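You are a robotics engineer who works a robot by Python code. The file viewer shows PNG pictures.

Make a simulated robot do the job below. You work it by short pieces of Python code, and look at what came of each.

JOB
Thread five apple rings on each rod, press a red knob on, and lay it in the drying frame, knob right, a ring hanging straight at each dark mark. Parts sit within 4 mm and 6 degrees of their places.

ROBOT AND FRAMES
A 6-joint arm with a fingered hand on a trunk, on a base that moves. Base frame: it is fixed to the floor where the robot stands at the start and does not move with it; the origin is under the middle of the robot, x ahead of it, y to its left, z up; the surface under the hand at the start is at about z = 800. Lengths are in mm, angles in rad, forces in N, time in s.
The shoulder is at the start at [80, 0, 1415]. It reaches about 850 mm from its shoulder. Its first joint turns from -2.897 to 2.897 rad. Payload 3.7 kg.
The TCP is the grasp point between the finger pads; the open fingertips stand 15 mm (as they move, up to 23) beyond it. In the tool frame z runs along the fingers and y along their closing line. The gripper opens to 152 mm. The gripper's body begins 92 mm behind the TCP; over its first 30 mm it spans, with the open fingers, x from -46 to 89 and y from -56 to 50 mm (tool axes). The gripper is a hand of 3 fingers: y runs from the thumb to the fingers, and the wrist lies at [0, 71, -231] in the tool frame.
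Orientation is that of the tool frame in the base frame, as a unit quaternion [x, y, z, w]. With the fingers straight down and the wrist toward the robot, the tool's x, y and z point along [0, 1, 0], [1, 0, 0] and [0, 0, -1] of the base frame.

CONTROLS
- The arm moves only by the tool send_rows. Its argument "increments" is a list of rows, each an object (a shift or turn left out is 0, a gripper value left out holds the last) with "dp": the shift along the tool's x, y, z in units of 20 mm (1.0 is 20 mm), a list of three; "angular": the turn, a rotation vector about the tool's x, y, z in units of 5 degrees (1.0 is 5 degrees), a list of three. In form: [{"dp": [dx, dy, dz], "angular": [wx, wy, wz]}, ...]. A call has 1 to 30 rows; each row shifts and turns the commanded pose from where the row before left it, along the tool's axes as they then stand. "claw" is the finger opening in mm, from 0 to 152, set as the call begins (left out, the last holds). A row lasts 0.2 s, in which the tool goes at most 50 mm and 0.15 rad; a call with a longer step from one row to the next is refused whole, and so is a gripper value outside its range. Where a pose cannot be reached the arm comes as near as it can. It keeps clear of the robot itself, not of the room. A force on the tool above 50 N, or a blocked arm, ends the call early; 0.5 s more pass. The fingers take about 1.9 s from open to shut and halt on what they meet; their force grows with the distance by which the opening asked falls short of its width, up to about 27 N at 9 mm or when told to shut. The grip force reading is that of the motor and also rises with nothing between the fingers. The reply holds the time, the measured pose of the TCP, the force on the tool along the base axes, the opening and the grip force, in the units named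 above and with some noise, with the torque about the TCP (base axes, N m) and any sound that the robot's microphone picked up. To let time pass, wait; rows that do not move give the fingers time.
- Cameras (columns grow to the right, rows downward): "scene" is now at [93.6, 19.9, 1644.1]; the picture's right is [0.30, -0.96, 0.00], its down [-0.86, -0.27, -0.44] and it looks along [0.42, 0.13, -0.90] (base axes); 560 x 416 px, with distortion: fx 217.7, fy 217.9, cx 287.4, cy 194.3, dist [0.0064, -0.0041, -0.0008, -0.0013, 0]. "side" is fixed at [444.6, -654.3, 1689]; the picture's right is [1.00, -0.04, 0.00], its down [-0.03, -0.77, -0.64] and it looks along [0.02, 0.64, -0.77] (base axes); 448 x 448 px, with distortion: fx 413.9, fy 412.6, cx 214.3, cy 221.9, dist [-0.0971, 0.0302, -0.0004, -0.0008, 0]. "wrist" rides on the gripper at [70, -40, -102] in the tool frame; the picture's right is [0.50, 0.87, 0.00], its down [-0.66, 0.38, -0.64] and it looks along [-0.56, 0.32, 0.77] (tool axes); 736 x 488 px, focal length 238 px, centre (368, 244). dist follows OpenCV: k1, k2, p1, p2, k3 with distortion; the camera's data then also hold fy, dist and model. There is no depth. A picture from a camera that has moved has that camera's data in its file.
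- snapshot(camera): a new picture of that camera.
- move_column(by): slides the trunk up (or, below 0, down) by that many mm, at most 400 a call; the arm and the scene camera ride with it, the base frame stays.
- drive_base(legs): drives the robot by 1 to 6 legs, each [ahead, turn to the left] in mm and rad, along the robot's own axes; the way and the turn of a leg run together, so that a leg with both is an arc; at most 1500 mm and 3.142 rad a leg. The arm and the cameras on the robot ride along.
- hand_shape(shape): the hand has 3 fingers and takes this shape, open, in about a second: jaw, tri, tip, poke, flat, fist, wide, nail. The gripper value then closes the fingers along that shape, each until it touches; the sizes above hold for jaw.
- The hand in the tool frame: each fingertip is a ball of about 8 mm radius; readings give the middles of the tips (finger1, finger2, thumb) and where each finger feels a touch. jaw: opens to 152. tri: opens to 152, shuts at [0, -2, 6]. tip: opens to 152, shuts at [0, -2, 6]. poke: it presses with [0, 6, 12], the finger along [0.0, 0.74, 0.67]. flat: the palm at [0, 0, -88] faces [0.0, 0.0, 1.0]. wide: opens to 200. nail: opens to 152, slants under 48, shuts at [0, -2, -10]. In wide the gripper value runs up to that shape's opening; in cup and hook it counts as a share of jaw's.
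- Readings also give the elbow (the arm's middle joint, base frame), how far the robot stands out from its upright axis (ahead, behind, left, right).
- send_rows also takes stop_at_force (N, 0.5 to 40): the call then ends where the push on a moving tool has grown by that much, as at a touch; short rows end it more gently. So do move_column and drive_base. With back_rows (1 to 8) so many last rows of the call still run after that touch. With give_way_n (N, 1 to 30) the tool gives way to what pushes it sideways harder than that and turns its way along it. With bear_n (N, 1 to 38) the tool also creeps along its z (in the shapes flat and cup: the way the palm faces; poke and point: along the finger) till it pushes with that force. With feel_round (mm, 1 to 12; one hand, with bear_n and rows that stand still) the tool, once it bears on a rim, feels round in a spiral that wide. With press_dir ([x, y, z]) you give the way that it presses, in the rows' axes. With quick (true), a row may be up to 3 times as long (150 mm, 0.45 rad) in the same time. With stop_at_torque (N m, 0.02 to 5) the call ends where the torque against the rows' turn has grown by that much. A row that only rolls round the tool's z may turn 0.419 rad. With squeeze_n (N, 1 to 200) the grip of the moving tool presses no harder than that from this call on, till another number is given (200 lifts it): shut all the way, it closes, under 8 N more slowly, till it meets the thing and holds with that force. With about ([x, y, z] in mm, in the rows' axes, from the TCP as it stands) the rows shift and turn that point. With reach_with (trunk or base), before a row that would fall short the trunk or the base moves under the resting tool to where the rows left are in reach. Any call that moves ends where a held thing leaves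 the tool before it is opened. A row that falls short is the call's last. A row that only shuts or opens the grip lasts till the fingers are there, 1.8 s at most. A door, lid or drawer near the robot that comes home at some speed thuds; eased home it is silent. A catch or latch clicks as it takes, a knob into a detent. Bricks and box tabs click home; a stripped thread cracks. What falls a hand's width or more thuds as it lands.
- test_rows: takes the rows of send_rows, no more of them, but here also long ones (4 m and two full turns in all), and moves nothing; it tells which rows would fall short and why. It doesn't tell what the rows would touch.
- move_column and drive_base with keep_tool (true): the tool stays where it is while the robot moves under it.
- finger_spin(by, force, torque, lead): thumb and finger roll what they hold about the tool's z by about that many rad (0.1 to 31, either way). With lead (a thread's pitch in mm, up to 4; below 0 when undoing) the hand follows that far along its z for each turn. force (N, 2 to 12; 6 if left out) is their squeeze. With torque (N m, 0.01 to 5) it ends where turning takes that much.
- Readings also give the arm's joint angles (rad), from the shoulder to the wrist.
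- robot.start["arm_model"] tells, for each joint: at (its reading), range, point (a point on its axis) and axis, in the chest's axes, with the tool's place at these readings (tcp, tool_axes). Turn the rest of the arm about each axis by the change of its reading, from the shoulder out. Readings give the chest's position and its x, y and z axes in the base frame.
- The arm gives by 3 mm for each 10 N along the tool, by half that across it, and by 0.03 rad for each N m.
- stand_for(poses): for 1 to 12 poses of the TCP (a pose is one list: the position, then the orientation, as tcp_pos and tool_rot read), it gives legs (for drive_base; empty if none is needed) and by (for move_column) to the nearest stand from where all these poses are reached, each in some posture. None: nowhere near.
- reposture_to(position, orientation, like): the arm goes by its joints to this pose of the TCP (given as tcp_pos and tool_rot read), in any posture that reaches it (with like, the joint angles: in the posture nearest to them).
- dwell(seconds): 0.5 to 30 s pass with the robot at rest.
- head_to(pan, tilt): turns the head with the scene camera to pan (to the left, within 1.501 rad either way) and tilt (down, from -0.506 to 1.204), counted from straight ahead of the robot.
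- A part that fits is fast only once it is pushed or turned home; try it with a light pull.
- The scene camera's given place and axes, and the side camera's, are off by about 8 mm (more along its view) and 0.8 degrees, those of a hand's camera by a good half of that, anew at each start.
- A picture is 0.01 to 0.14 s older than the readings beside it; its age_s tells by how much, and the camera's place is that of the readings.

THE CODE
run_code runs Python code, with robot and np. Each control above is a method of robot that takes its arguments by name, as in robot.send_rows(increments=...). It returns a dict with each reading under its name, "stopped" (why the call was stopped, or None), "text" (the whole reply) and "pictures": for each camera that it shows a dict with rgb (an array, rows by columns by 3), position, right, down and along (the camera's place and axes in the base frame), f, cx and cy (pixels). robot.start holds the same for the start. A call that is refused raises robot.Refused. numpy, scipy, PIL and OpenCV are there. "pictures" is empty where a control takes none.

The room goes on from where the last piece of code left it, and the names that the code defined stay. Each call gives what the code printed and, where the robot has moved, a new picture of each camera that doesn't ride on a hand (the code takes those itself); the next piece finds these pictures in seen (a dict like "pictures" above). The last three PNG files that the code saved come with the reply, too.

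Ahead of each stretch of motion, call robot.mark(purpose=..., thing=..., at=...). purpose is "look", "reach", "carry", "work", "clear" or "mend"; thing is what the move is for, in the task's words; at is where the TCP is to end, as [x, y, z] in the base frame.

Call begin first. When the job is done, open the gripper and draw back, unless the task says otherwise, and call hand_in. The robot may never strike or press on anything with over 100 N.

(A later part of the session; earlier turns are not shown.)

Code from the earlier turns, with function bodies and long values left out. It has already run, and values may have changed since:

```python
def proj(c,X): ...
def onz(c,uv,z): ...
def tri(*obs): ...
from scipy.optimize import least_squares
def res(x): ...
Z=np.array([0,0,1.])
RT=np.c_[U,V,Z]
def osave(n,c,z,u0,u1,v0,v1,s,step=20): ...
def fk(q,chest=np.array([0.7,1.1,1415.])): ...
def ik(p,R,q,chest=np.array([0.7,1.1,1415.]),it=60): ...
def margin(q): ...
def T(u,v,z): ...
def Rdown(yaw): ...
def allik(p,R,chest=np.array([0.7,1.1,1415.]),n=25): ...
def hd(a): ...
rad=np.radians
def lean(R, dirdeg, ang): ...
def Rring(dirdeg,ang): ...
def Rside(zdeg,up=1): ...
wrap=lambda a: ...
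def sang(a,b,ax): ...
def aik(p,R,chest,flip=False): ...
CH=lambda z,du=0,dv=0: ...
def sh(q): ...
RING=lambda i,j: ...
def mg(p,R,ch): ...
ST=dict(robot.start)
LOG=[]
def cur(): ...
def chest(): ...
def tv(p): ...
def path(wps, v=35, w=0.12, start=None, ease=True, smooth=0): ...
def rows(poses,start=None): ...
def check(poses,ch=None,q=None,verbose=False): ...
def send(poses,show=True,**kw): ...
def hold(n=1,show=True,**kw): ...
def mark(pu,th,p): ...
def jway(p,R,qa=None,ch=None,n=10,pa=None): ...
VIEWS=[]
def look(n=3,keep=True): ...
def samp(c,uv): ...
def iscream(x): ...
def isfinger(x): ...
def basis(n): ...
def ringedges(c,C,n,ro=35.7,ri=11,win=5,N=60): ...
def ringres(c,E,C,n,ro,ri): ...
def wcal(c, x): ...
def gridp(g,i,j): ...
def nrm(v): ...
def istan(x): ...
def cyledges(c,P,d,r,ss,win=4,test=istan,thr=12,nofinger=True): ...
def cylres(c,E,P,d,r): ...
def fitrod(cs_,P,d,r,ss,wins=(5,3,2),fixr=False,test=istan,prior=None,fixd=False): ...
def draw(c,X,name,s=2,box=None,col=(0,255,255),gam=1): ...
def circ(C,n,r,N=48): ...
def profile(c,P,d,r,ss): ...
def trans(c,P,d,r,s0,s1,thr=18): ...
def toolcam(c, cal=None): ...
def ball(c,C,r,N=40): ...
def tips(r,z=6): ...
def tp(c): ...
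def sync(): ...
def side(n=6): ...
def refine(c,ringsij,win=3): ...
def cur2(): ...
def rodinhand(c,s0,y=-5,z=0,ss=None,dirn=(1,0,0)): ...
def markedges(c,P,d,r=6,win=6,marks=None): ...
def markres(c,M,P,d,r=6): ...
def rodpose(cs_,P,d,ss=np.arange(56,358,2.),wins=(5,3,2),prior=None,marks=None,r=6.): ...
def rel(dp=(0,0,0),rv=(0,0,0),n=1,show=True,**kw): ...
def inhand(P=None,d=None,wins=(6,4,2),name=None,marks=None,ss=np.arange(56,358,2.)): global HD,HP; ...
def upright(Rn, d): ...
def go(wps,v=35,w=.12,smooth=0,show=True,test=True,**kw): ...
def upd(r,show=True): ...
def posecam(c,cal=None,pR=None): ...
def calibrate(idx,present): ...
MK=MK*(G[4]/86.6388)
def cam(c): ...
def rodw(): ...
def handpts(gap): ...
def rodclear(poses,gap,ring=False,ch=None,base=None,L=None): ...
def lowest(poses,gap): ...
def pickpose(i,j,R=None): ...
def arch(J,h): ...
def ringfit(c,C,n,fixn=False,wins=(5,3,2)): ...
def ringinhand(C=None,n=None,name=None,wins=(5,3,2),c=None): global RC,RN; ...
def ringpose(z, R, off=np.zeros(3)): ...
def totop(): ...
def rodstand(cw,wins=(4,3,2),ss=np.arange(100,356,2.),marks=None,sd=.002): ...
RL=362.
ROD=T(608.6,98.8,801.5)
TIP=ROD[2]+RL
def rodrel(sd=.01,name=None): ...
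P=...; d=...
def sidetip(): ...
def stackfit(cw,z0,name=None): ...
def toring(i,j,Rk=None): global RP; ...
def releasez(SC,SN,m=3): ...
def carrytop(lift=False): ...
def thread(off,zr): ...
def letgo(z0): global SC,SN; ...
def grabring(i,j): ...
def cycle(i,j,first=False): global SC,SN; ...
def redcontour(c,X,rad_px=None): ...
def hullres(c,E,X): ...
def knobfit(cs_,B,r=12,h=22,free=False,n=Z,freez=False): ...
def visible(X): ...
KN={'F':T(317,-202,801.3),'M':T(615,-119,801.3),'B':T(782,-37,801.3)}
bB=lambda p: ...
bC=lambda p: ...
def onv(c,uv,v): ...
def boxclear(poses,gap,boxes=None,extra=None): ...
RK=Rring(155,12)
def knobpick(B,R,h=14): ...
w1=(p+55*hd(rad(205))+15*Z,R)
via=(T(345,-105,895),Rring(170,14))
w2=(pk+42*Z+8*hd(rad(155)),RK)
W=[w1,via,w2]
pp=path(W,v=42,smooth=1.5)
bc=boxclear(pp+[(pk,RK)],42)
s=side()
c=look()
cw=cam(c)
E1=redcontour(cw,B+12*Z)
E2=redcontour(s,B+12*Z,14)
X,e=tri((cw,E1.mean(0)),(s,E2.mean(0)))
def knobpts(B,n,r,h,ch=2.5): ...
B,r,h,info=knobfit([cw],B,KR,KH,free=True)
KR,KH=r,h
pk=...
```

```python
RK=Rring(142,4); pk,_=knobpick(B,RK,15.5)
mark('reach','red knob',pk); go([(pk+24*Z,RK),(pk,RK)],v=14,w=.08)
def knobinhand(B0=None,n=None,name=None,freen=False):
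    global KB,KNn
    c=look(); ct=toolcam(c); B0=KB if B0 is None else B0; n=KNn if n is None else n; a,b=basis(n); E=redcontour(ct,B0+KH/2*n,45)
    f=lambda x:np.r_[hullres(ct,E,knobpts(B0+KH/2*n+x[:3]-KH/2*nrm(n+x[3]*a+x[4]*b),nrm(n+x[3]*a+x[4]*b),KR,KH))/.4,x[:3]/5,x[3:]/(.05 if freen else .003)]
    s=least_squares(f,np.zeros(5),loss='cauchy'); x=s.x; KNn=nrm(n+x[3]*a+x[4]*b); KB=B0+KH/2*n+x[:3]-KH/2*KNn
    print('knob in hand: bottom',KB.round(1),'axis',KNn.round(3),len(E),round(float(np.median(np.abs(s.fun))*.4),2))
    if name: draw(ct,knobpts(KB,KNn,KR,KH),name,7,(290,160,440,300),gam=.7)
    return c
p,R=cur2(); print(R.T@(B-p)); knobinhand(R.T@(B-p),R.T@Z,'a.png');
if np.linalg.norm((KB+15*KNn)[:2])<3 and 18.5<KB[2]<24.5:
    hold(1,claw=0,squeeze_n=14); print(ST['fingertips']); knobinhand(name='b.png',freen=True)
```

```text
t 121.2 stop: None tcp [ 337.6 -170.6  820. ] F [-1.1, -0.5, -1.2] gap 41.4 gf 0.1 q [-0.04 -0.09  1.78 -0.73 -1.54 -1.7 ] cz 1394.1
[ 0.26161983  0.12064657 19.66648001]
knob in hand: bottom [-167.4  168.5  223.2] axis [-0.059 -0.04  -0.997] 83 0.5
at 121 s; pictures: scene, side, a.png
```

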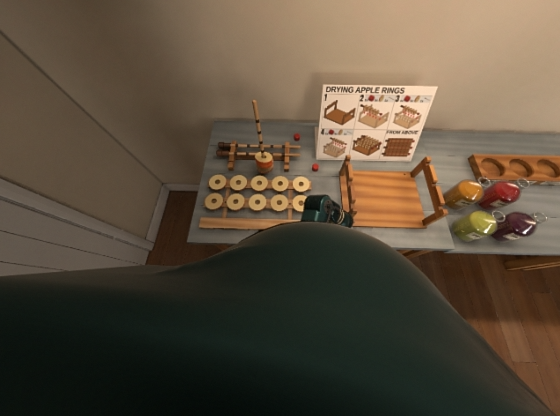

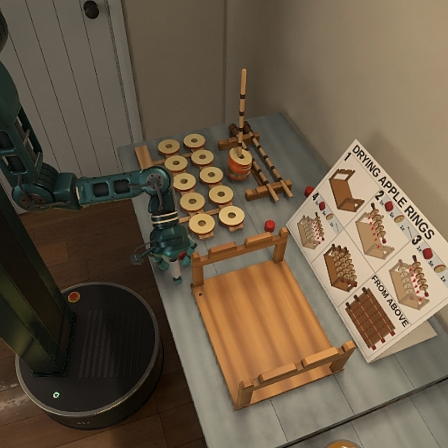

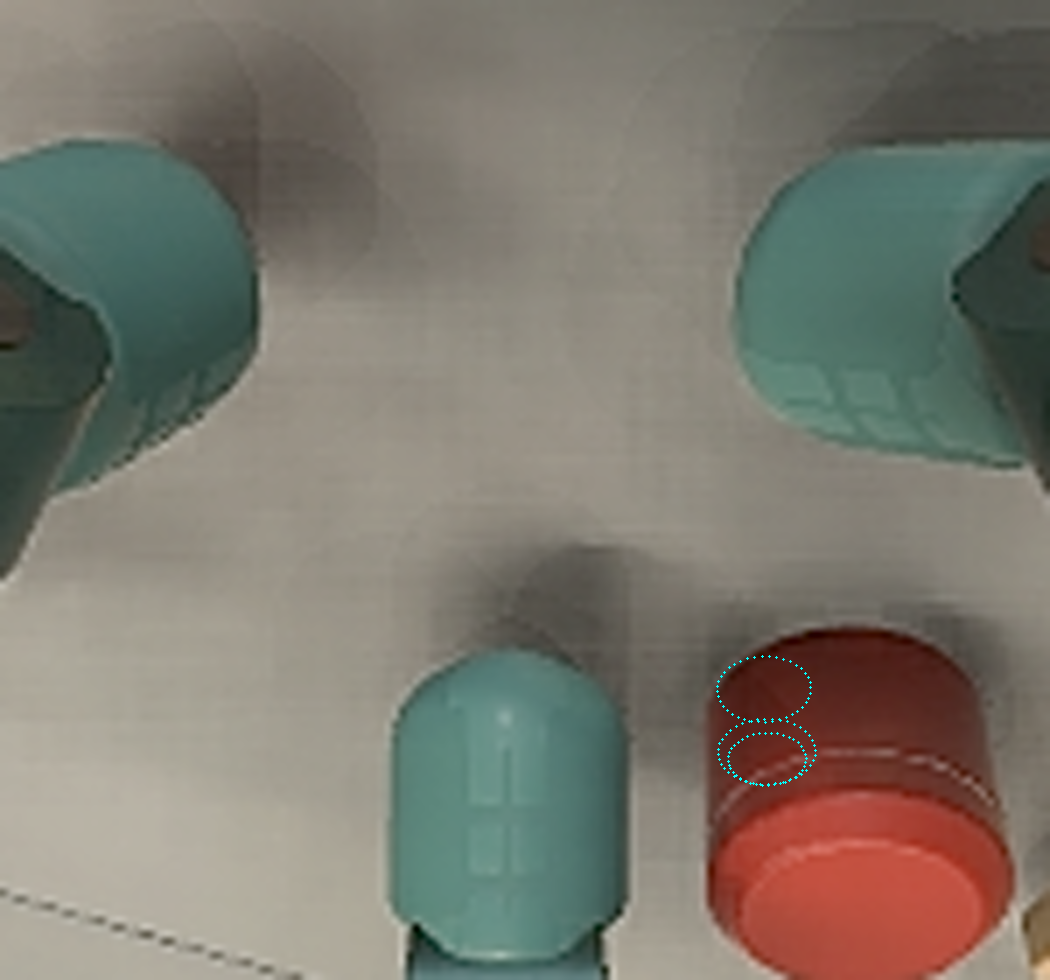

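```python
c=look(); cw=cam(c); X=onz(cw,(412,282),813.5)[0]; X[2]=801.3
B2,r,h,info=knobfit([cw],X,KR,KH); print(tv(B2),tv(B2-B),info)
p,R=cur2(); print(R.T@(B2-p))
draw(cw,knobpts(B2,Z,KR,KH),'a.png',2)
s=side(); draw(s,knobpts(B2,Z,KR,KH)[::5],'b.png',12,(120,205,220,300),gam=.8)
print(LOG[-1]['text'])
```

```text
[ 362.6 -126.9  801.3] [23.8 43.9 -0. ] ([228], 0.55)
[-17.35095893  46.85669603  18.86225155]
clock: 121.2
tcp_pos: [372.2, -67.7, 820.0]
tool_rot: [-0.075, 0.997, -0.017, 0.03]
ft_force: [-1.1, -0.5, -1.2]
wrist_torque: [0.01, -0.01, 0.01]
finger_gap: 41.4
grasp_force: 0.1
shape: jaw
fingertips: [[25.0, 13.6, 6.3], [-24.5, 14.5, 6.5], [-0.4, -30.3, 6.2]]
joint angles: [-0.035, -0.091, 0.0, 1.78, -0.726, -1.538, -1.698]
elbow: [84.2, -0.2, 1052.0]
trunk travel left (down, up): [-755.0, 85.0]
robot x, y, heading: [-2.4, -0.3, -0.0]
stands out: [432.0, 268.0, 304.0, 304.0]
chest position: [0.1, -0.9, 1394.1]
chest axes: [[1.0, 0.0, 0.0001], [0.0, 1.0, 0.0001], [-0.0001, -0.0001, 1.0]]
head pan, tilt: [0.3, 1.117]
at 121 s; pictures: a.png, b.png
```

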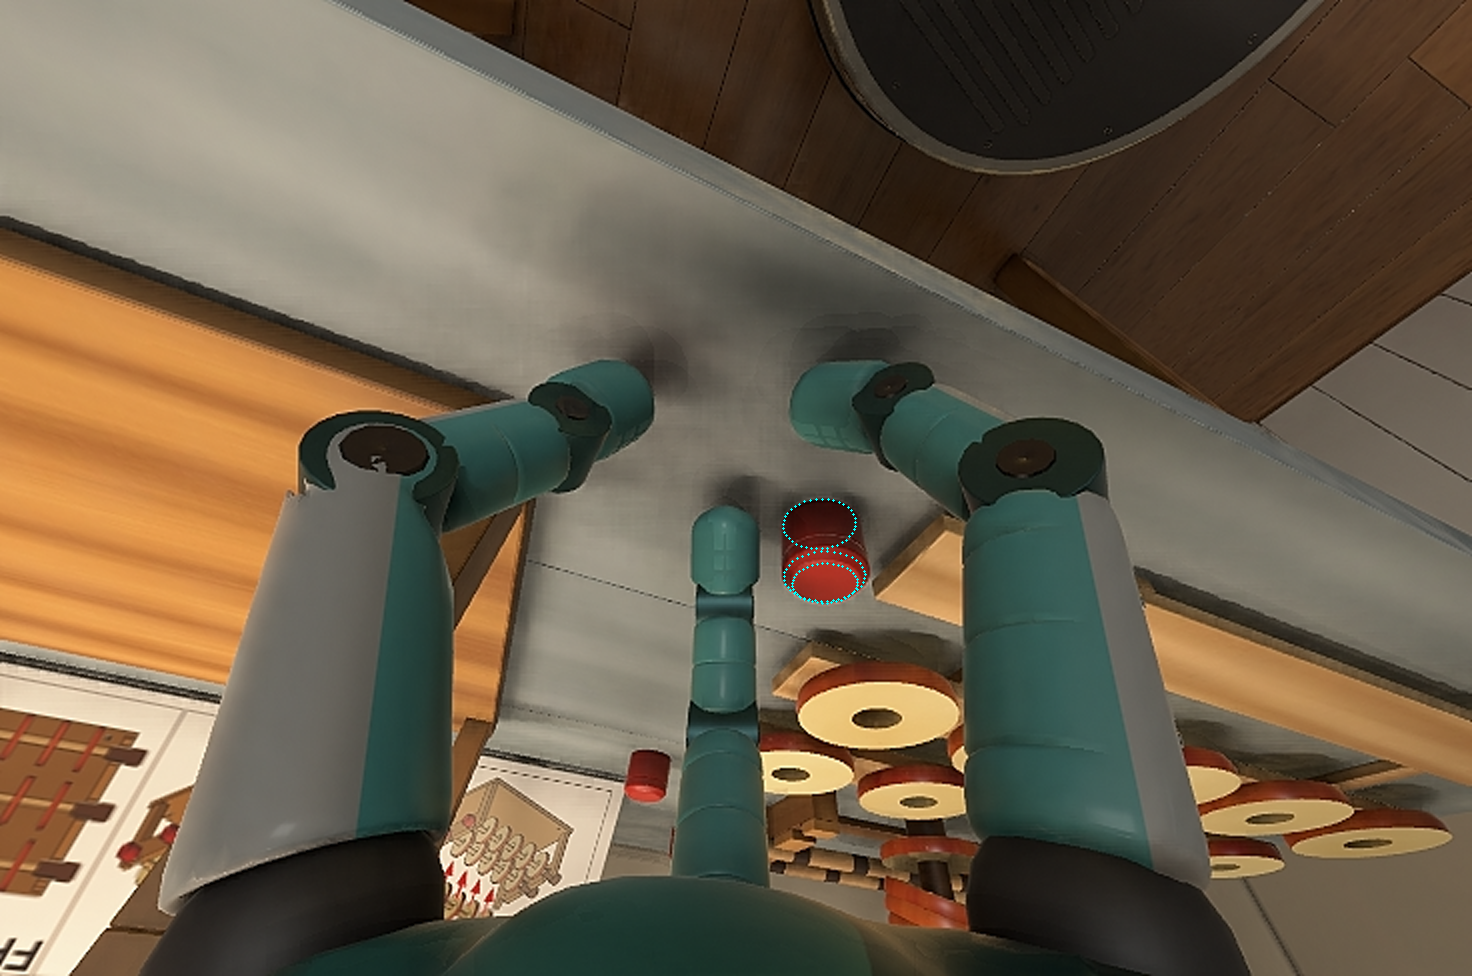

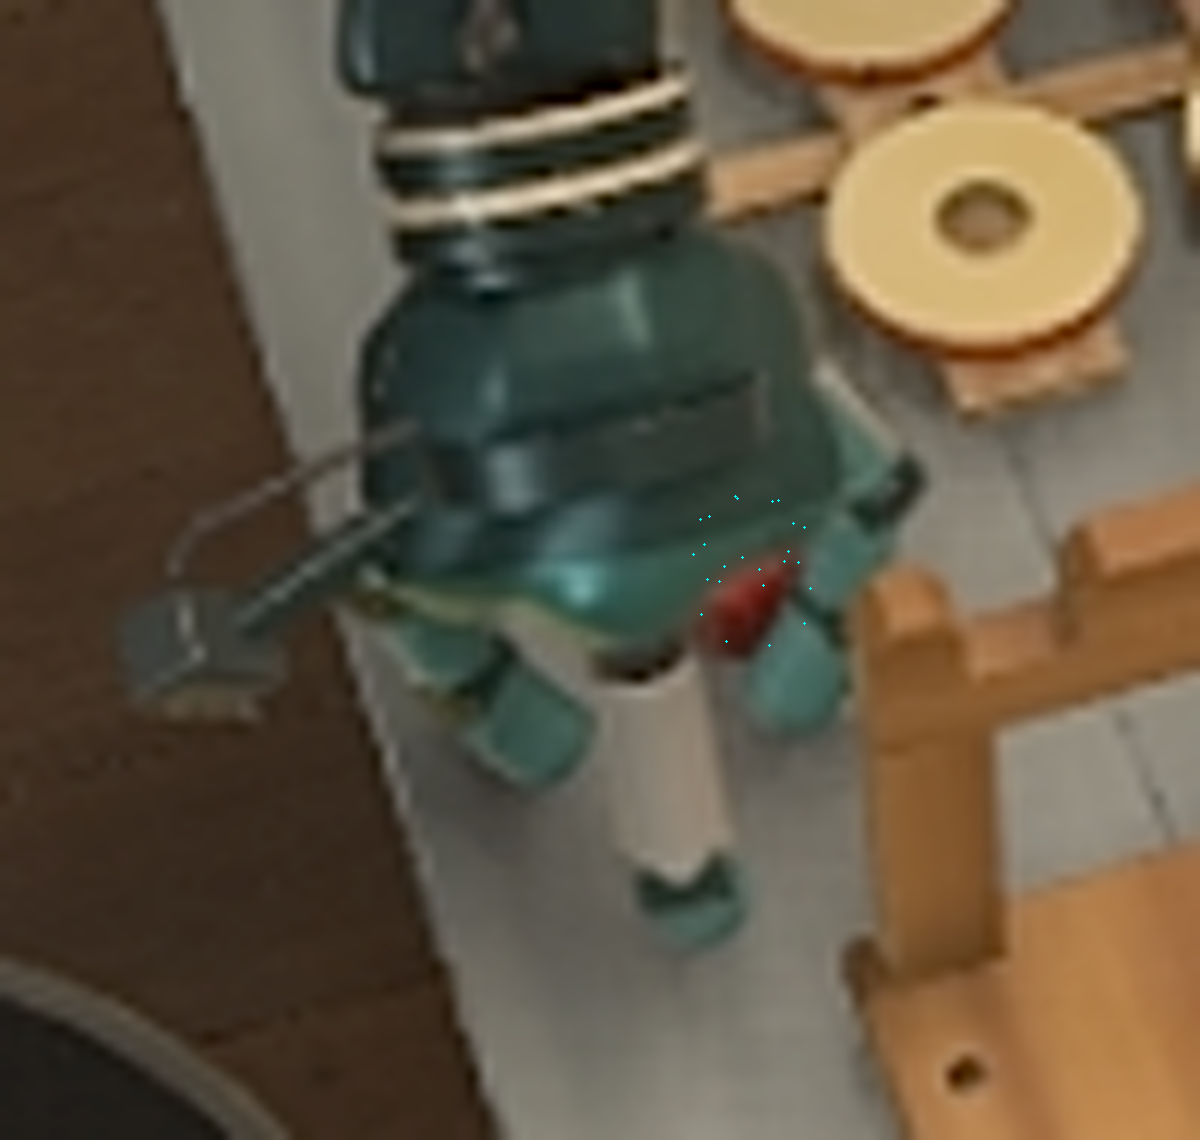

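```python
RK=Rring(158,4); pk,_=knobpick(B2,RK,16.5); p,R=cur2()
mark('mend','red knob',pk); go([(p+28*Z,R),(pk+26*Z,RK)],v=22,smooth=.6,claw=36)
c=look(); cw=cam(c); B3,r,h,info=knobfit([cw],B2,KR,KH); print(tv(B3),tv(B3-B2),info,knobfit([cw],B3,KR,KH,free=True)[1:])
draw(cw,knobpts(B3,Z,KR,KH),'a.png',4,(250,110,530,350))
```

```text
t 122.6 stop: None tcp [ 362.4 -128.4  849.6] F [-0.7, 0.8, 0.9] gap 34.4 gf 0.1 q [-0.18 -0.1   1.9  -0.7  -1.54 -1.87] cz 1394.1
[ 364.2 -125.7  801.3] [1.6 1.2 0. ] ([192], 0.41) (np.float64(12.689674172715664), np.float64(25.050866310679577), ([192], 0.3))
at 123 s; pictures: scene, side, a.png
```

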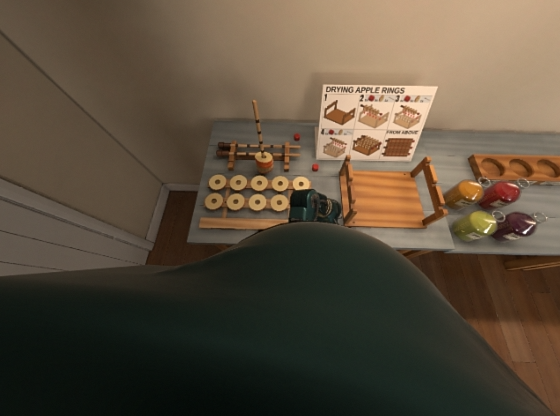

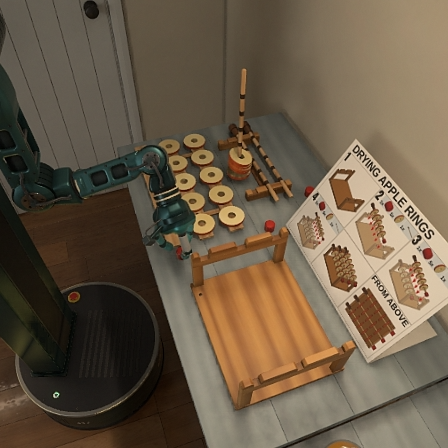

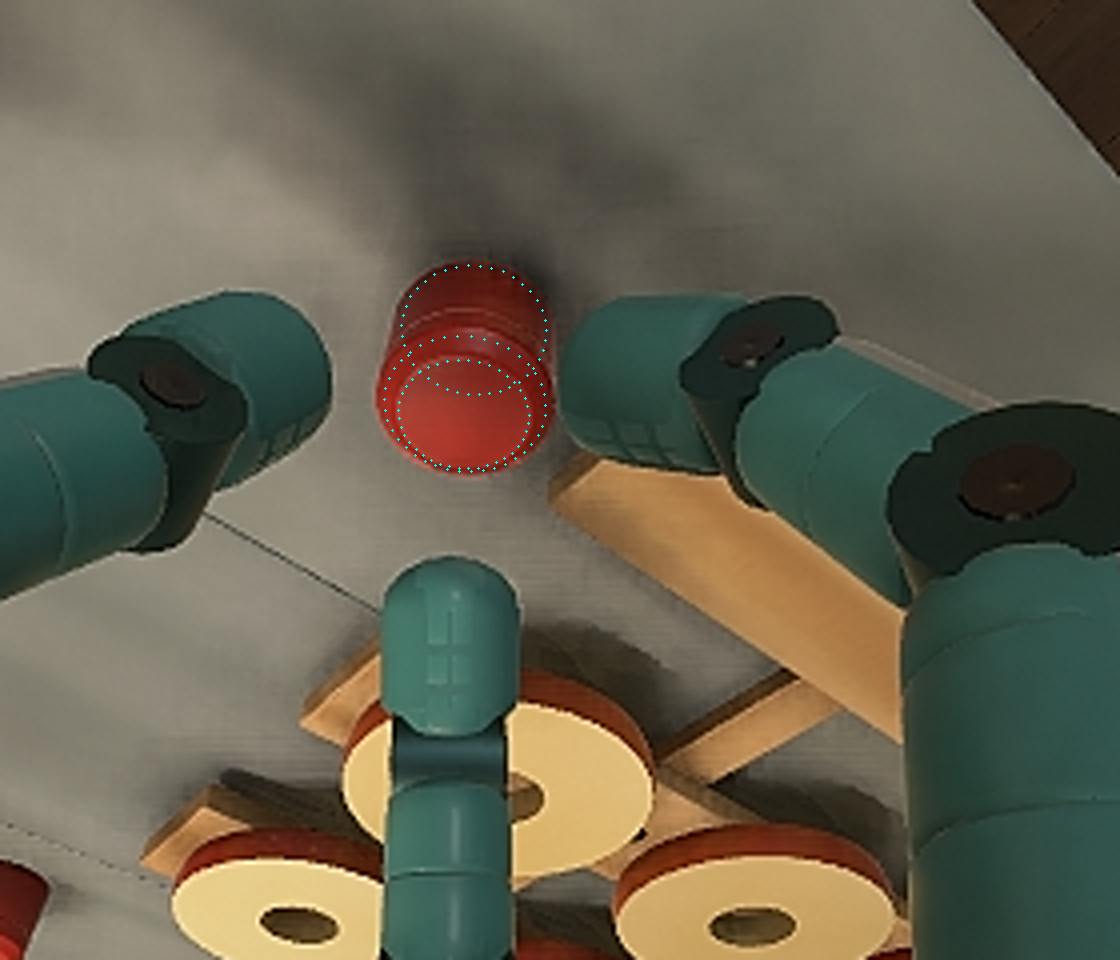

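```python
KR,KH=12.75,25.
B3=knobfit([cw],B3,KR,KH)[0]; pk,_=knobpick(B3,RK,16)
go([(pk,RK)],v=12)
p,R=cur2(); print(R.T@(B3-p)); knobinhand(R.T@(B3-p),R.T@Z,'a.png');
if np.linalg.norm((KB+15*KNn)[:2])<3.2 and 18.5<KB[2]<25:
    hold(1,claw=0,squeeze_n=14); print(ST['fingertips']); knobinhand(name='b.png',freen=True)
```

```text
t 123.7 stop: None tcp [ 364.  -126.5  823.3] F [-0.1, 0.0, -0.8] gap 34.4 gf 0.1 q [-0.18 -0.1   1.8  -0.69 -1.46 -1.81] cz 1394.1
[ 0.48489593  1.33145997 21.93300153]
knob in hand: bottom [ 1.6  0.6 20.9] axis [ 0.06  -0.092 -0.994] 226 0.39
t 124.8 stop: None tcp [ 363.9 -126.4  823.5] F [1.0, -0.4, -0.1] gap 23.4 gf 13.9 q [-0.18 -0.1   1.8  -0.69 -1.46 -1.81] cz 1394.1
   > mean force: [0.01, 0.0, 0.08]
   > touch: [[12.0, 7.1, 6.3], [-12.8, 6.8, 5.6], [0.0, -13.1, 6.7]]
[[17.6, 10.3, 5.9], [-16.9, 10.1, 6.2], [-0.2, -19.5, 6.6]]
knob in hand: bottom [ 2.2 -0.4 18.8] axis [ 0.074 -0.081 -0.994] 177 0.32
at 125 s; pictures: scene, side, a.png, b.png
```

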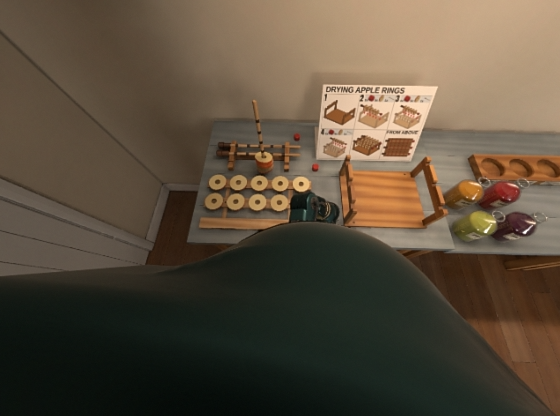

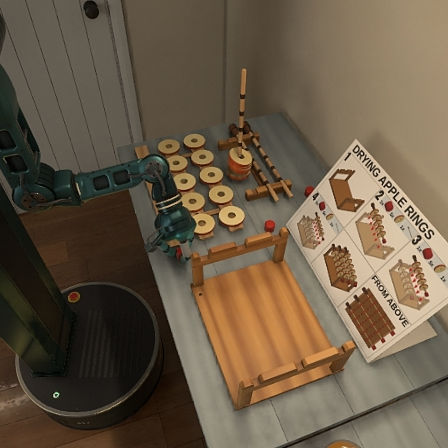

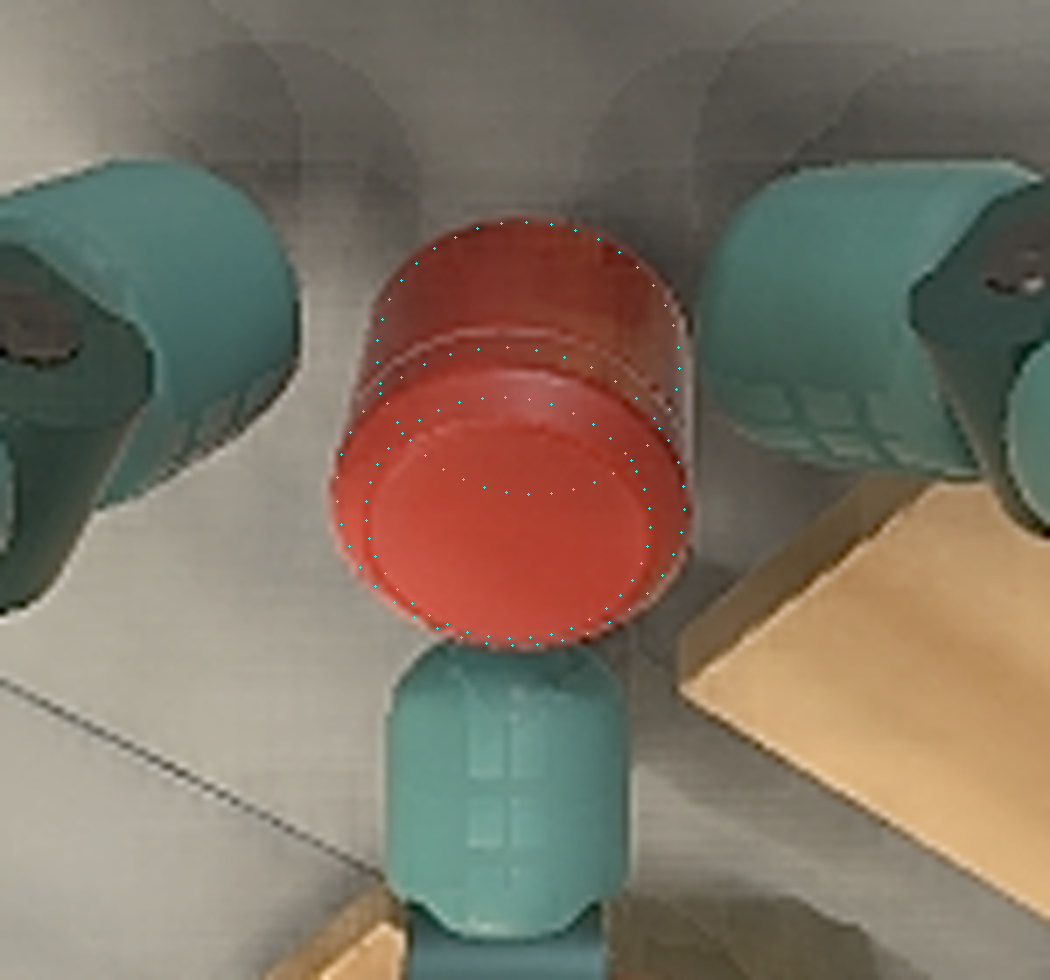

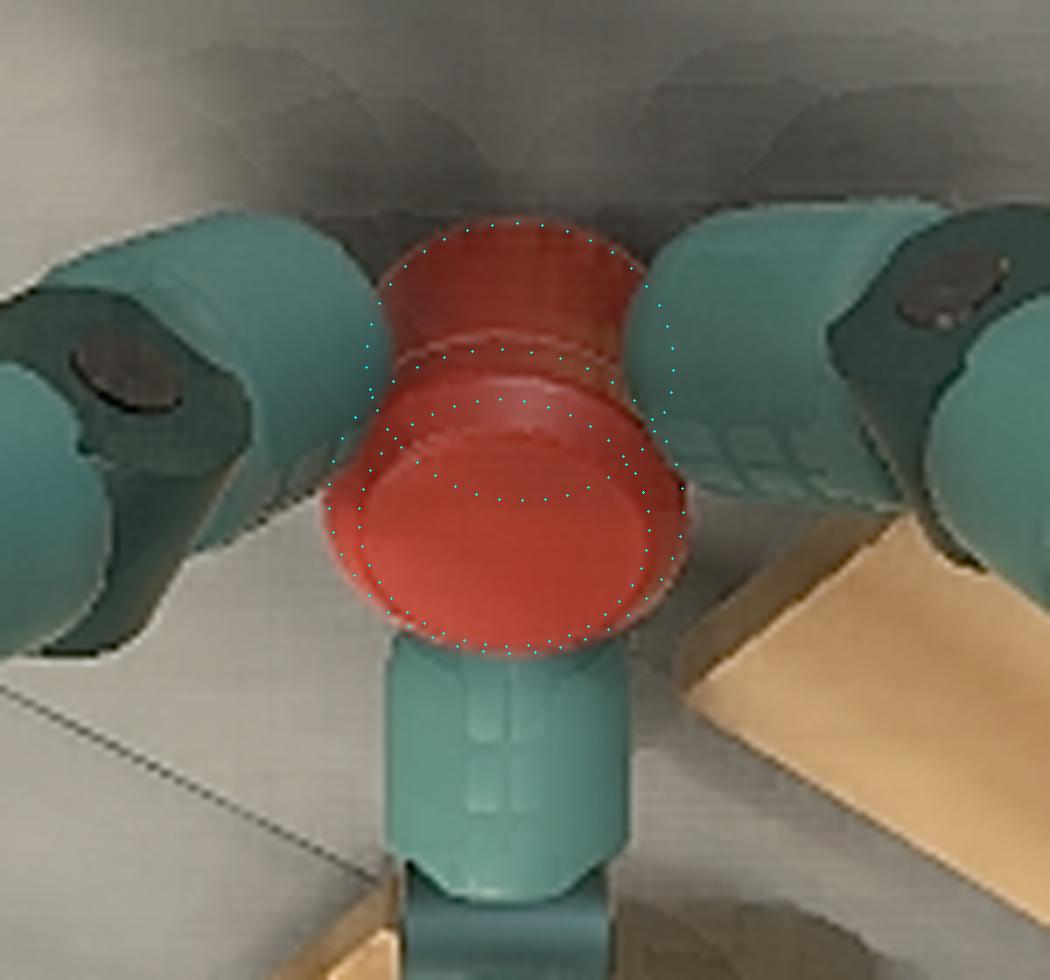

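```python
from scipy.spatial import ConvexHull
def knobedges(c,B,n,r,h,ch,win=3.,N=120):
    uv=proj(c,knobpts(B,n,r,h,ch)); hv=uv[ConvexHull(uv).vertices]; hv=np.r_[hv,hv[:1]]; s=np.r_[0,np.cumsum(np.linalg.norm(np.diff(hv,axis=0),axis=1))]
    ss=np.linspace(0,s[-1],N,endpoint=False); pt=lambda t:np.c_[np.interp(t%s[-1],s,hv[:,0]),np.interp(t%s[-1],s,hv[:,1])]
    Q=pt(ss); tg=pt(ss+1)-pt(ss-1); nn=np.c_[tg[:,1],-tg[:,0]]/np.linalg.norm(tg,axis=1,keepdims=True); nn*=np.sign(((Q-Q.mean(0))*nn).sum(1))[:,None]; out=[]
    for q,m in zip(Q,nn):
        t=np.linspace(-win-1,win+1,41); x=samp(c,q+t[:,None]*m); red=x[:,0]-x[:,1]
        if x.min()<0 or x[0,0]<1.7*x[0,1] or x[-1,0]>1.45*x[-1,1]: continue
        if isfinger(x[-1]) and FSKIP: continue
        a,b=red[:4].mean(),red[-4:].mean(); lv=(a+b)/2; i=np.where(red>lv)[0]
        if not len(i) or i[-1]>=40: continue
        i=i[-1]; out.append(q+(t[i]+(red[i]-lv)/(red[i]-red[i+1])*(t[1]-t[0]))*m)
    return np.array(out).reshape(-1,2)
FSKIP=True
n_=len(VIEWS); cs_=[cam(VIEWS[n_-2]),cam(VIEWS[n_-3]),cam(VIEWS[n_-4])]
x=np.r_[B3,13.3,26.5,3.,np.zeros(6)]
for win in(3,2):
    Bs=lambda x:[x[:3],x[:3]+x[6:9],x[:3]+x[9:12]]
    EE=[knobedges(c,b,Z,*x[3:6],win) for c,b in zip(cs_,Bs(x))]
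    f=lambda x:np.concatenate([hullres(c,E,knobpts(b,Z,*x[3:6]))/.3 for c,E,b in zip(cs_,EE,Bs(x))]+[[(x[2]-801.3)/.5,(x[5]-3)/.5],x[6:]/.7])
    s=least_squares(f,x,loss='soft_l1'); x=s.x; print(tv(x[:3]),x[3:].round(2),[len(E) for E in EE],np.median(np.abs(s.fun))*.3)
X=np.r_[knobpts(x[:3],Z,*x[3:6]),circ(x[:3]+17*Z,Z,x[3],40)]
draw(cs_[0],X,'a.png',12,(325,180,405,265),gam=.7); KX=x.copy()
```

```text
[ 363.2 -126.7  801.4] [13.27 25.1   3.28  0.63  0.94  0.77  0.47  1.27 -0.95] [91, 104, 104] 0.1499835435439536
[ 363.2 -126.7  801.4] [13.35 24.13  2.96  0.37  0.76  1.67  0.33  1.24 -0.73] [96, 107, 120] 0.12820277186033913
at 125 s; pictures: a.png
```

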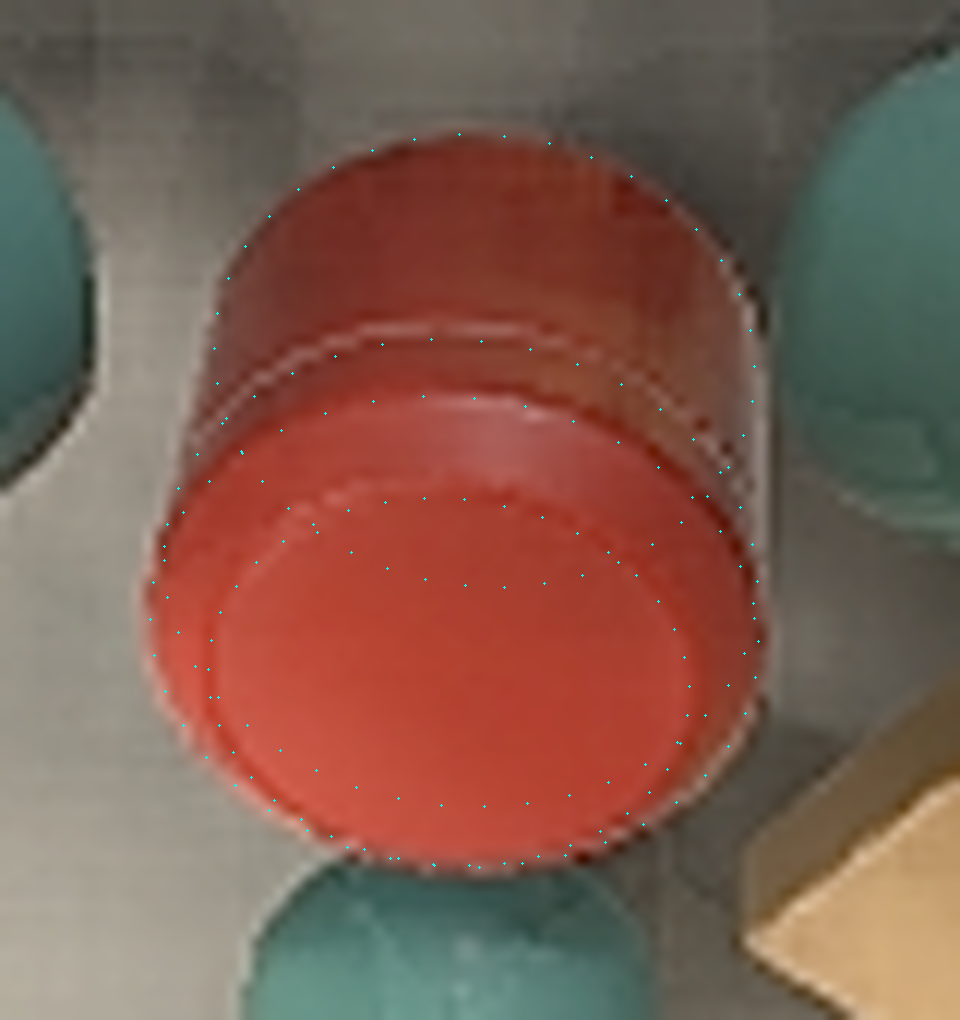

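```python
KR,KH,KC=13.35,24.1,3.
def knobpts(B,n,r=None,h=None,ch=3.): r=r or KR; h=h or KH; return np.r_[circ(B,n,r,60),circ(B+(h-ch)*n,n,r,60),circ(B+h*n,n,r-ch,60)]
def knobinhand(B0=None,n=None,name=None,c=None,sz=1.,centred=True):
    global KB,KNn
    c=c or look(); ct=toolcam(c); B0=KB if B0 is None else B0; KNn=KNn if n is None else n; KB=B0.copy()
    for win in(3,2):
        E=knobedges(ct,KB,KNn,KR,KH,KC,win)
        f=lambda x:np.r_[hullres(ct,E,knobpts(x,KNn))/1.5,(x[2]-B0[2])/sz,(x+KNn*(6-x[2])/KNn[2])[:2]/(.6 if centred else 10)]
        s=least_squares(f,KB,loss='soft_l1'); KB=s.x
    print('knob in hand: bottom',KB.round(1),'axis',KNn.round(3),len(E),round(float(np.median(np.abs(s.fun))*1.5),2))
    if name: draw(ct,knobpts(KB,KNn),name,7,(290,160,440,300),gam=.7)
    return c
FSKIP=False
p,R=cur2(); knobinhand(R.T@(KX[:3]-p),R.T@Z,c=VIEWS[-1])
def knobpose(z,Rn,off=np.zeros(3)):
    R=upright(Rn,KNn); X=ROD.copy(); X[2]=z; return X+off-R@KB,R
RKT=Rring(212,4); top=knobpose(TIP+30,RKT)
w1=(p+40*Z,R); via=knobpose(TIP+42,Rring(205,4),60*nrm((p-ROD)*[1,1,0])); via=(via[0],lean(via[1],205,10))
W=[w1]+jway(*via,n=6,qa=aik(*w1,chest()),pa=w1)+[top]; pp=path(W,v=42,smooth=1.2); check(pp); rc=rodclear(pp,30); bc=boxclear(pp,30); print(rc,bc); assert min(rc)>12 and min(bc)>10
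mark('carry','red knob',knobpose(TIP,RKT)[0]); go(W,v=42,smooth=1.2)
c=knobinhand(name='b.png'); cw=cam(c); P,d,info=rodstand(cw,sd=.003); print(tv(P),tv(P+RL*d),info)
draw(cw,np.concatenate([circ(P+d*s_,d,6,24) for s_ in list(MK[4:])+[RL-2]]+[circ(P+d*RL,d,4,24)]),'a.png',7,(290,70,440,280))
```

```text
knob in hand: bottom [ 1.6  0.2 20.9] axis [-0.06  -0.032 -0.998] 92 0.37
rows 15 margin -0.02 jump 0.19 end [-0.6   1.01  1.56 -0.5  -1.93 -2.65]
[247, 231, 209, 186, 165, 138, 114, 90, 68, 49, 47, 42, 42, 37, 33] [35, 42, 52, 72, 99, 131, 163, 197, 233, 272, 312, 350, 378, 395, 401]
Traceback (most recent call last):
  File "code67", line 21, in <module>
    mark('carry','red knob',knobpose(TIP,RKT)[0]); go(W,v=42,smooth=1.2)
                                                   ~~^^^^^^^^^^^^^^^^^^^
  File "code31", line 6, in go
    if 'fall short' in t: raise RuntimeError(t)
                          ^^^^^^^^^^^^^^^^^^^^^
RuntimeError: would fall short: row 12 (row 12: joint 5 at its end (1 is at the shoulder); short by 11.0 mm and 0.017 rad; another posture of the arm reaches the last pose; with reach_with the robot looks for a place from which the rows are in reach)
fingertips at the last pose, as now bent (base frame): [[541.0, 253.0, 1209.0], [547.0, 287.0, 1211.0], [573.0, 264.0, 1211.0]]
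at 125 s; pictures: scene, side
```

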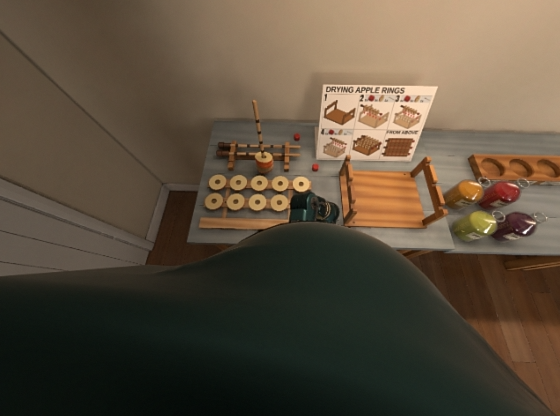

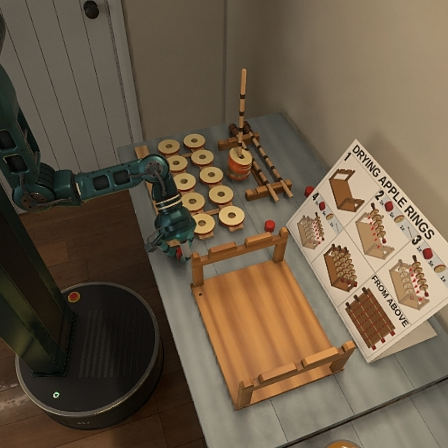

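```python
def knobtotop():
    p,R=cur2(); top=knobpose(TIP+30,RKT); w1=(p+40*Z,R)
    via=knobpose(TIP+24,Rring(210,4),50*hd(rad(262))); via=(via[0],lean(via[1],200,10))
    W=[w1]+jway(*via,n=6,qa=aik(*w1,chest()),pa=w1)+[top]; pp=path(W,v=42,smooth=1.2); check(pp); rc=rodclear(pp,30); bc=boxclear(pp,30); print(rc,bc); assert min(rc)>12 and min(bc)>10
    mark('carry','red knob',knobpose(TIP,RKT)[0]); go(W,v=42,smooth=1.2)
knobtotop()
c=knobinhand(name='b.png'); cw=cam(c); P,d,info=rodstand(cw,sd=.003); print(tv(P),tv(P+RL*d),info)
draw(cw,np.concatenate([circ(P+d*s_,d,6,24) for s_ in list(MK[4:])+[RL-2]]+[circ(P+d*RL,d,4,24)]),'a.png',7,(290,70,440,280))
```

```text
rows 15 margin 0.08 jump 0.13 end [-0.6   1.01  1.56 -0.5  -1.93 -2.65]
[247, 231, 210, 187, 163, 137, 112, 88, 65, 44, 28, 27, 21, 29, 33] [35, 42, 52, 68, 91, 120, 152, 183, 216, 251, 288, 324, 357, 388, 401]
t 128.4 stop: None tcp [ 607.1   99.3 1215.5] F [0.0, 0.2, 0.5] gap 23.4 gf 14.0 q [-0.6   1.    1.57 -0.5  -1.93 -2.66] cz 1393.9
   > touch: [[11.6, 7.0, 5.2], [-13.2, 8.6, 5.0], [-0.6, -13.1, 5.3]]
knob in hand: bottom [ 1.5  0.4 20.9] axis [-0.06  -0.032 -0.998] 82 0.23
[609.   99.5 801.5] [ 609.1   99.3 1163.5] ([189], [0], 0.11)
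at 128 s; pictures: scene, side, b.png, a.png
```

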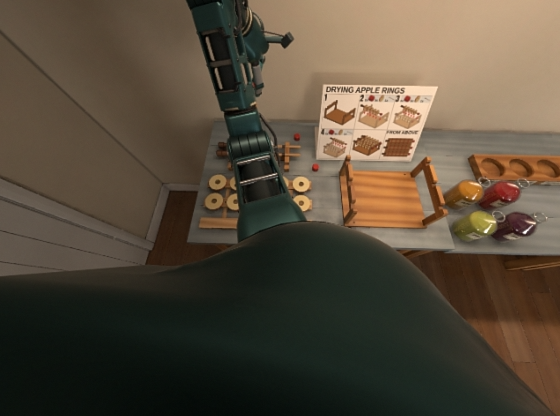

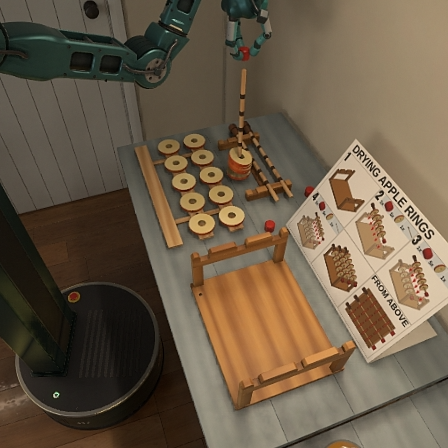

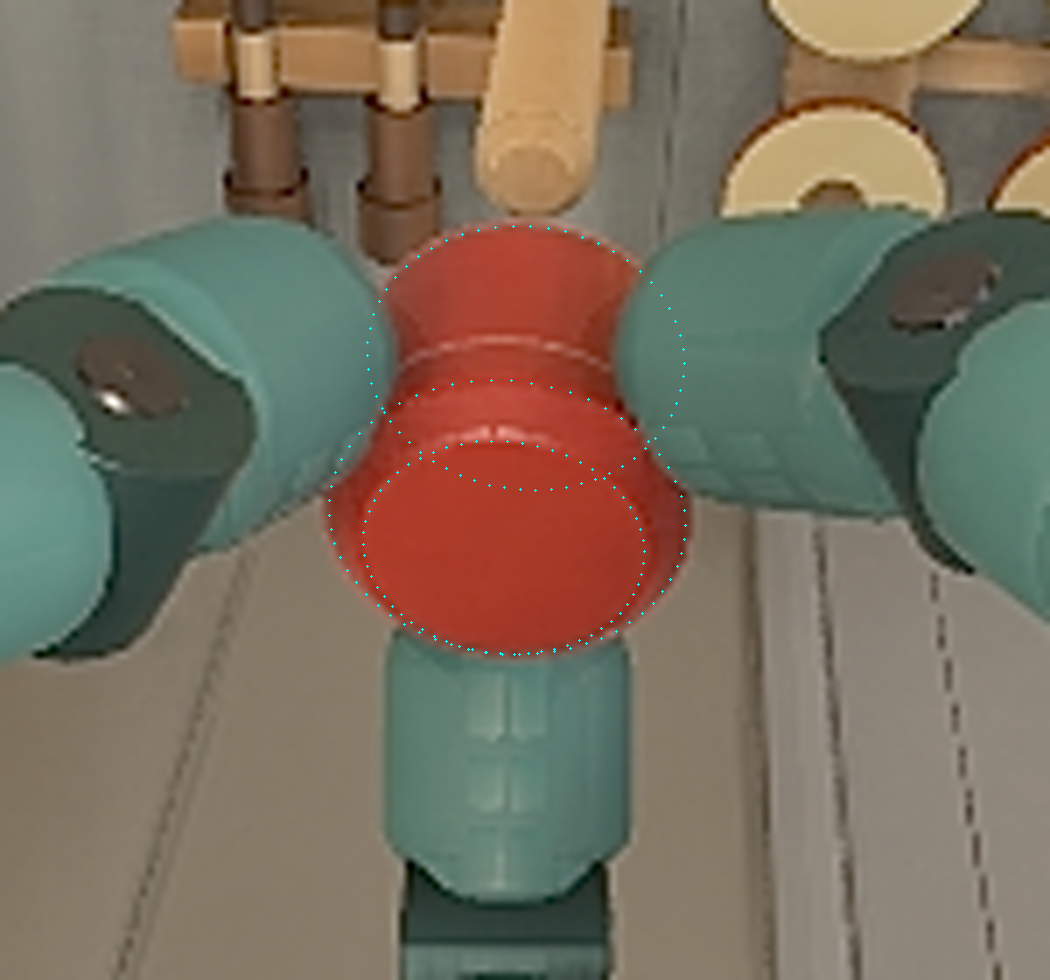

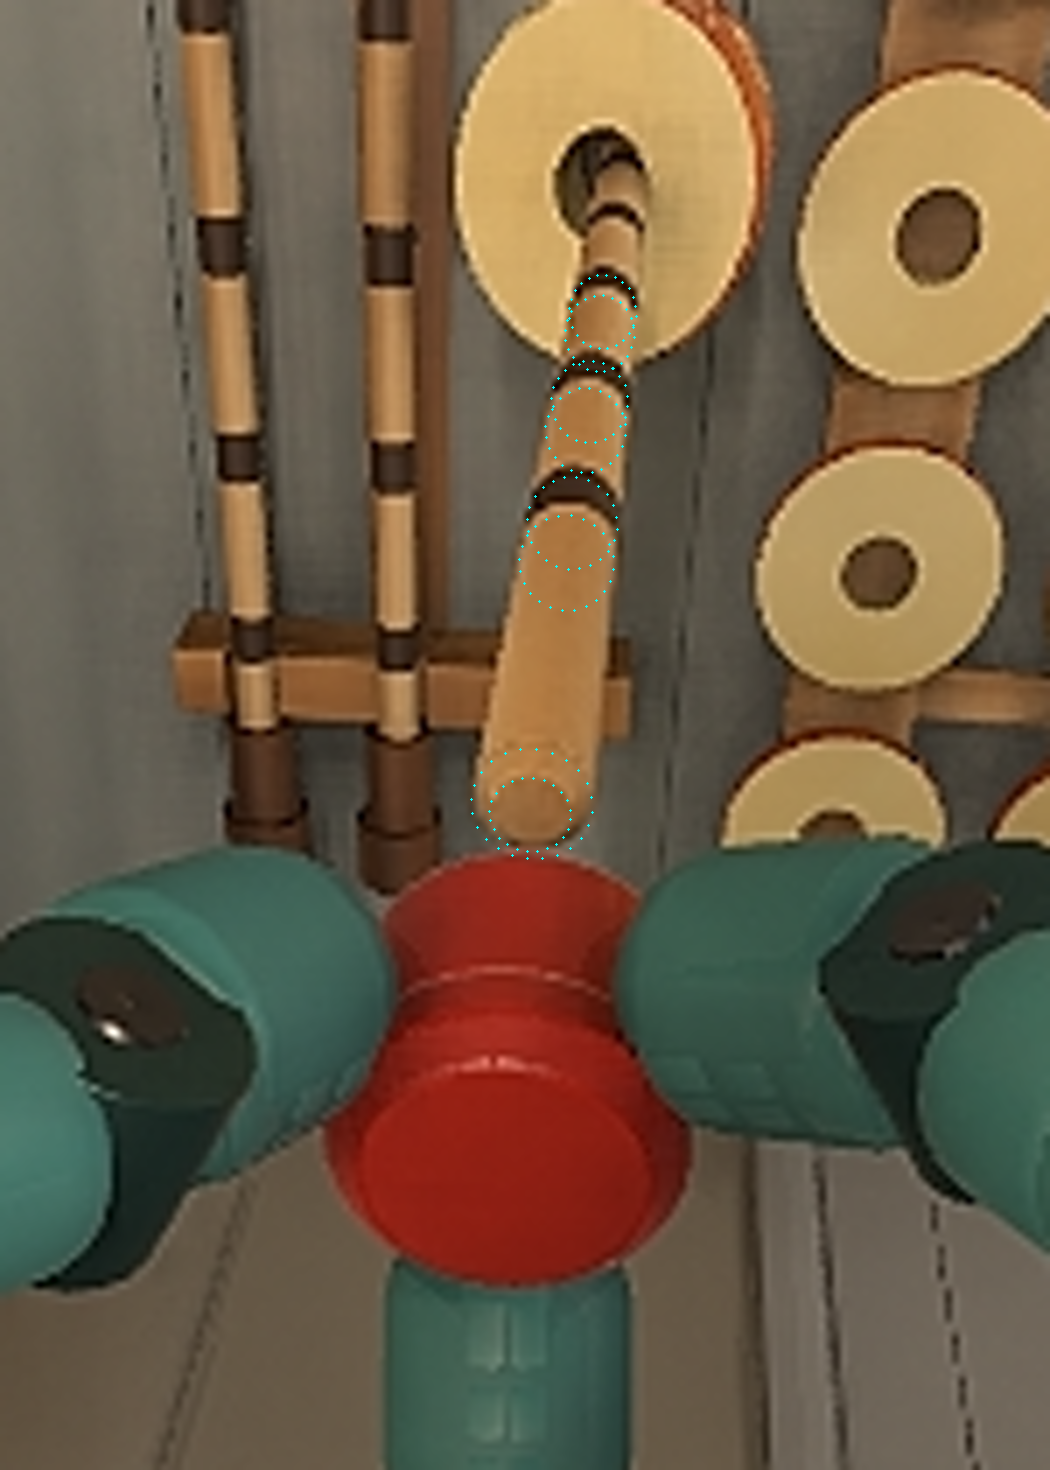

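```python
MC=(MK[0::2]+MK[1::2])/2
def markcent(c,P,d,marks=(1,2,3,4),r=6):
    out=[]
    for m in marks:
        s0=MC[m]; Q=P+d*s0; v=c['position']-Q; e=nrm(v-d*(v@d)); n=np.cross(d,e)
        for a in rad([-35,-18,0,18,35]):
            o=r*(np.cos(a)*e+np.sin(a)*n); t=np.linspace(-22,22,89); uv=proj(c,Q+o+t[:,None]*d); x=samp(c,uv)
            if x.min()<0 or isfinger(x).any() or not(istan(x[0]) and istan(x[-1])): continue
            base=np.linspace(x[:4,0].mean(),x[-4:,0].mean(),89); dk=(base-x[:,0])/base
            if dk.max()<.3: continue
            w=np.clip(dk-.3*dk.max(),0,.4*dk.max()); ii=(w*np.arange(89)).sum()/w.sum()
            out.append((*[np.interp(ii,np.arange(89),uv[:,j]) for j in(0,1)],s0,*o))
    return np.array(out).reshape(-1,6)
def tipedges(c,P,d):
    out=[]; Q=P+d*(RL-2); v=c['position']-Q; e=-nrm(v-d*(v@d)); n=np.cross(d,e)
    for a in rad(np.arange(-60,61,12)):
        o=6*(np.cos(a)*e+np.sin(a)*n); u0=proj(c,Q+o)[0]; m=nrm(proj(c,Q+o*1.1)[0]-u0); t=np.linspace(-4,4,41); uv=u0+t[:,None]*m; x=samp(c,uv)
        if not istan(x[0]) or istan(x[-1]) or x[-1,0]>1.6*x[-1,1]: continue
        y=x[:,0]-x[:,2]; lv=(y[:5].mean()+y[-5:].mean())/2; i=np.where(y>lv)[0][-1]
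        if i<40: out.append((*(u0+(t[i]+(y[i]-lv)/(y[i]-y[i+1])*.2)*m),RL-2,*o))
    return np.array(out).reshape(-1,6)
def rodtop(cw,usetip=True,sz=1.,name=None):
    P,d=ROD.copy(),Z.copy()
    for win in(4,3,2):
        E=cyledges(cw,P,d,6,np.arange(150,357,3.),win); M=markcent(cw,P,d); Tt=tipedges(cw,P,d) if usetip else np.zeros((0,6))
        def f(x):
            d_=nrm([x[3],x[4],1]); P_=x[:3]-RL*d_
            return np.r_[cylres(cw,E,P_,d_,6)/1.,markres(cw,M,P_,d_)/.25 if len(M) else [],markres(cw,Tt,P_,d_)/.3 if len(Tt) else [],(x[2]-TIP)/sz,x[3:]/.002]
        s=least_squares(f,np.r_[P+RL*d,d[:2]],loss='soft_l1',x_scale='jac'); x=s.x; d=nrm([x[3],x[4],1]); P=x[:3]-RL*d
    print('tip',tv(x[:3]),(d@RT).round(4),len(E),len(M),len(Tt),np.sqrt(np.diag(np.linalg.inv(s.jac.T@s.jac)))[:3].round(2))
    if name: draw(cw,np.concatenate([circ(P+d*s_,d,6,24) for s_ in list(MK[4:])+[RL-2]]+[circ(P+d*RL,d,4,24)]),name,7,(290,70,440,280))
    return x[:3]
rodtop(cw,False); tipw=rodtop(cw,True,name='a.png'); p,R=cur2(); print('knob',tv(p+R@KB),(R@KNn).round(4))
```

```text
tip [ 608.9   98.  1163. ] [ 2.e-04 -9.e-04  1.e+00] 111 20 0 [0.15 0.4  1.04]
tip [ 609.1   98.2 1162.4] [ 9.e-04 -7.e-04  1.e+00] 113 20 5 [0.12 0.4  0.85]
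knob [ 607.3   99.2 1194.4] [-0.0064 -0.0031  1.    ]
at 128 s; pictures: a.png
```

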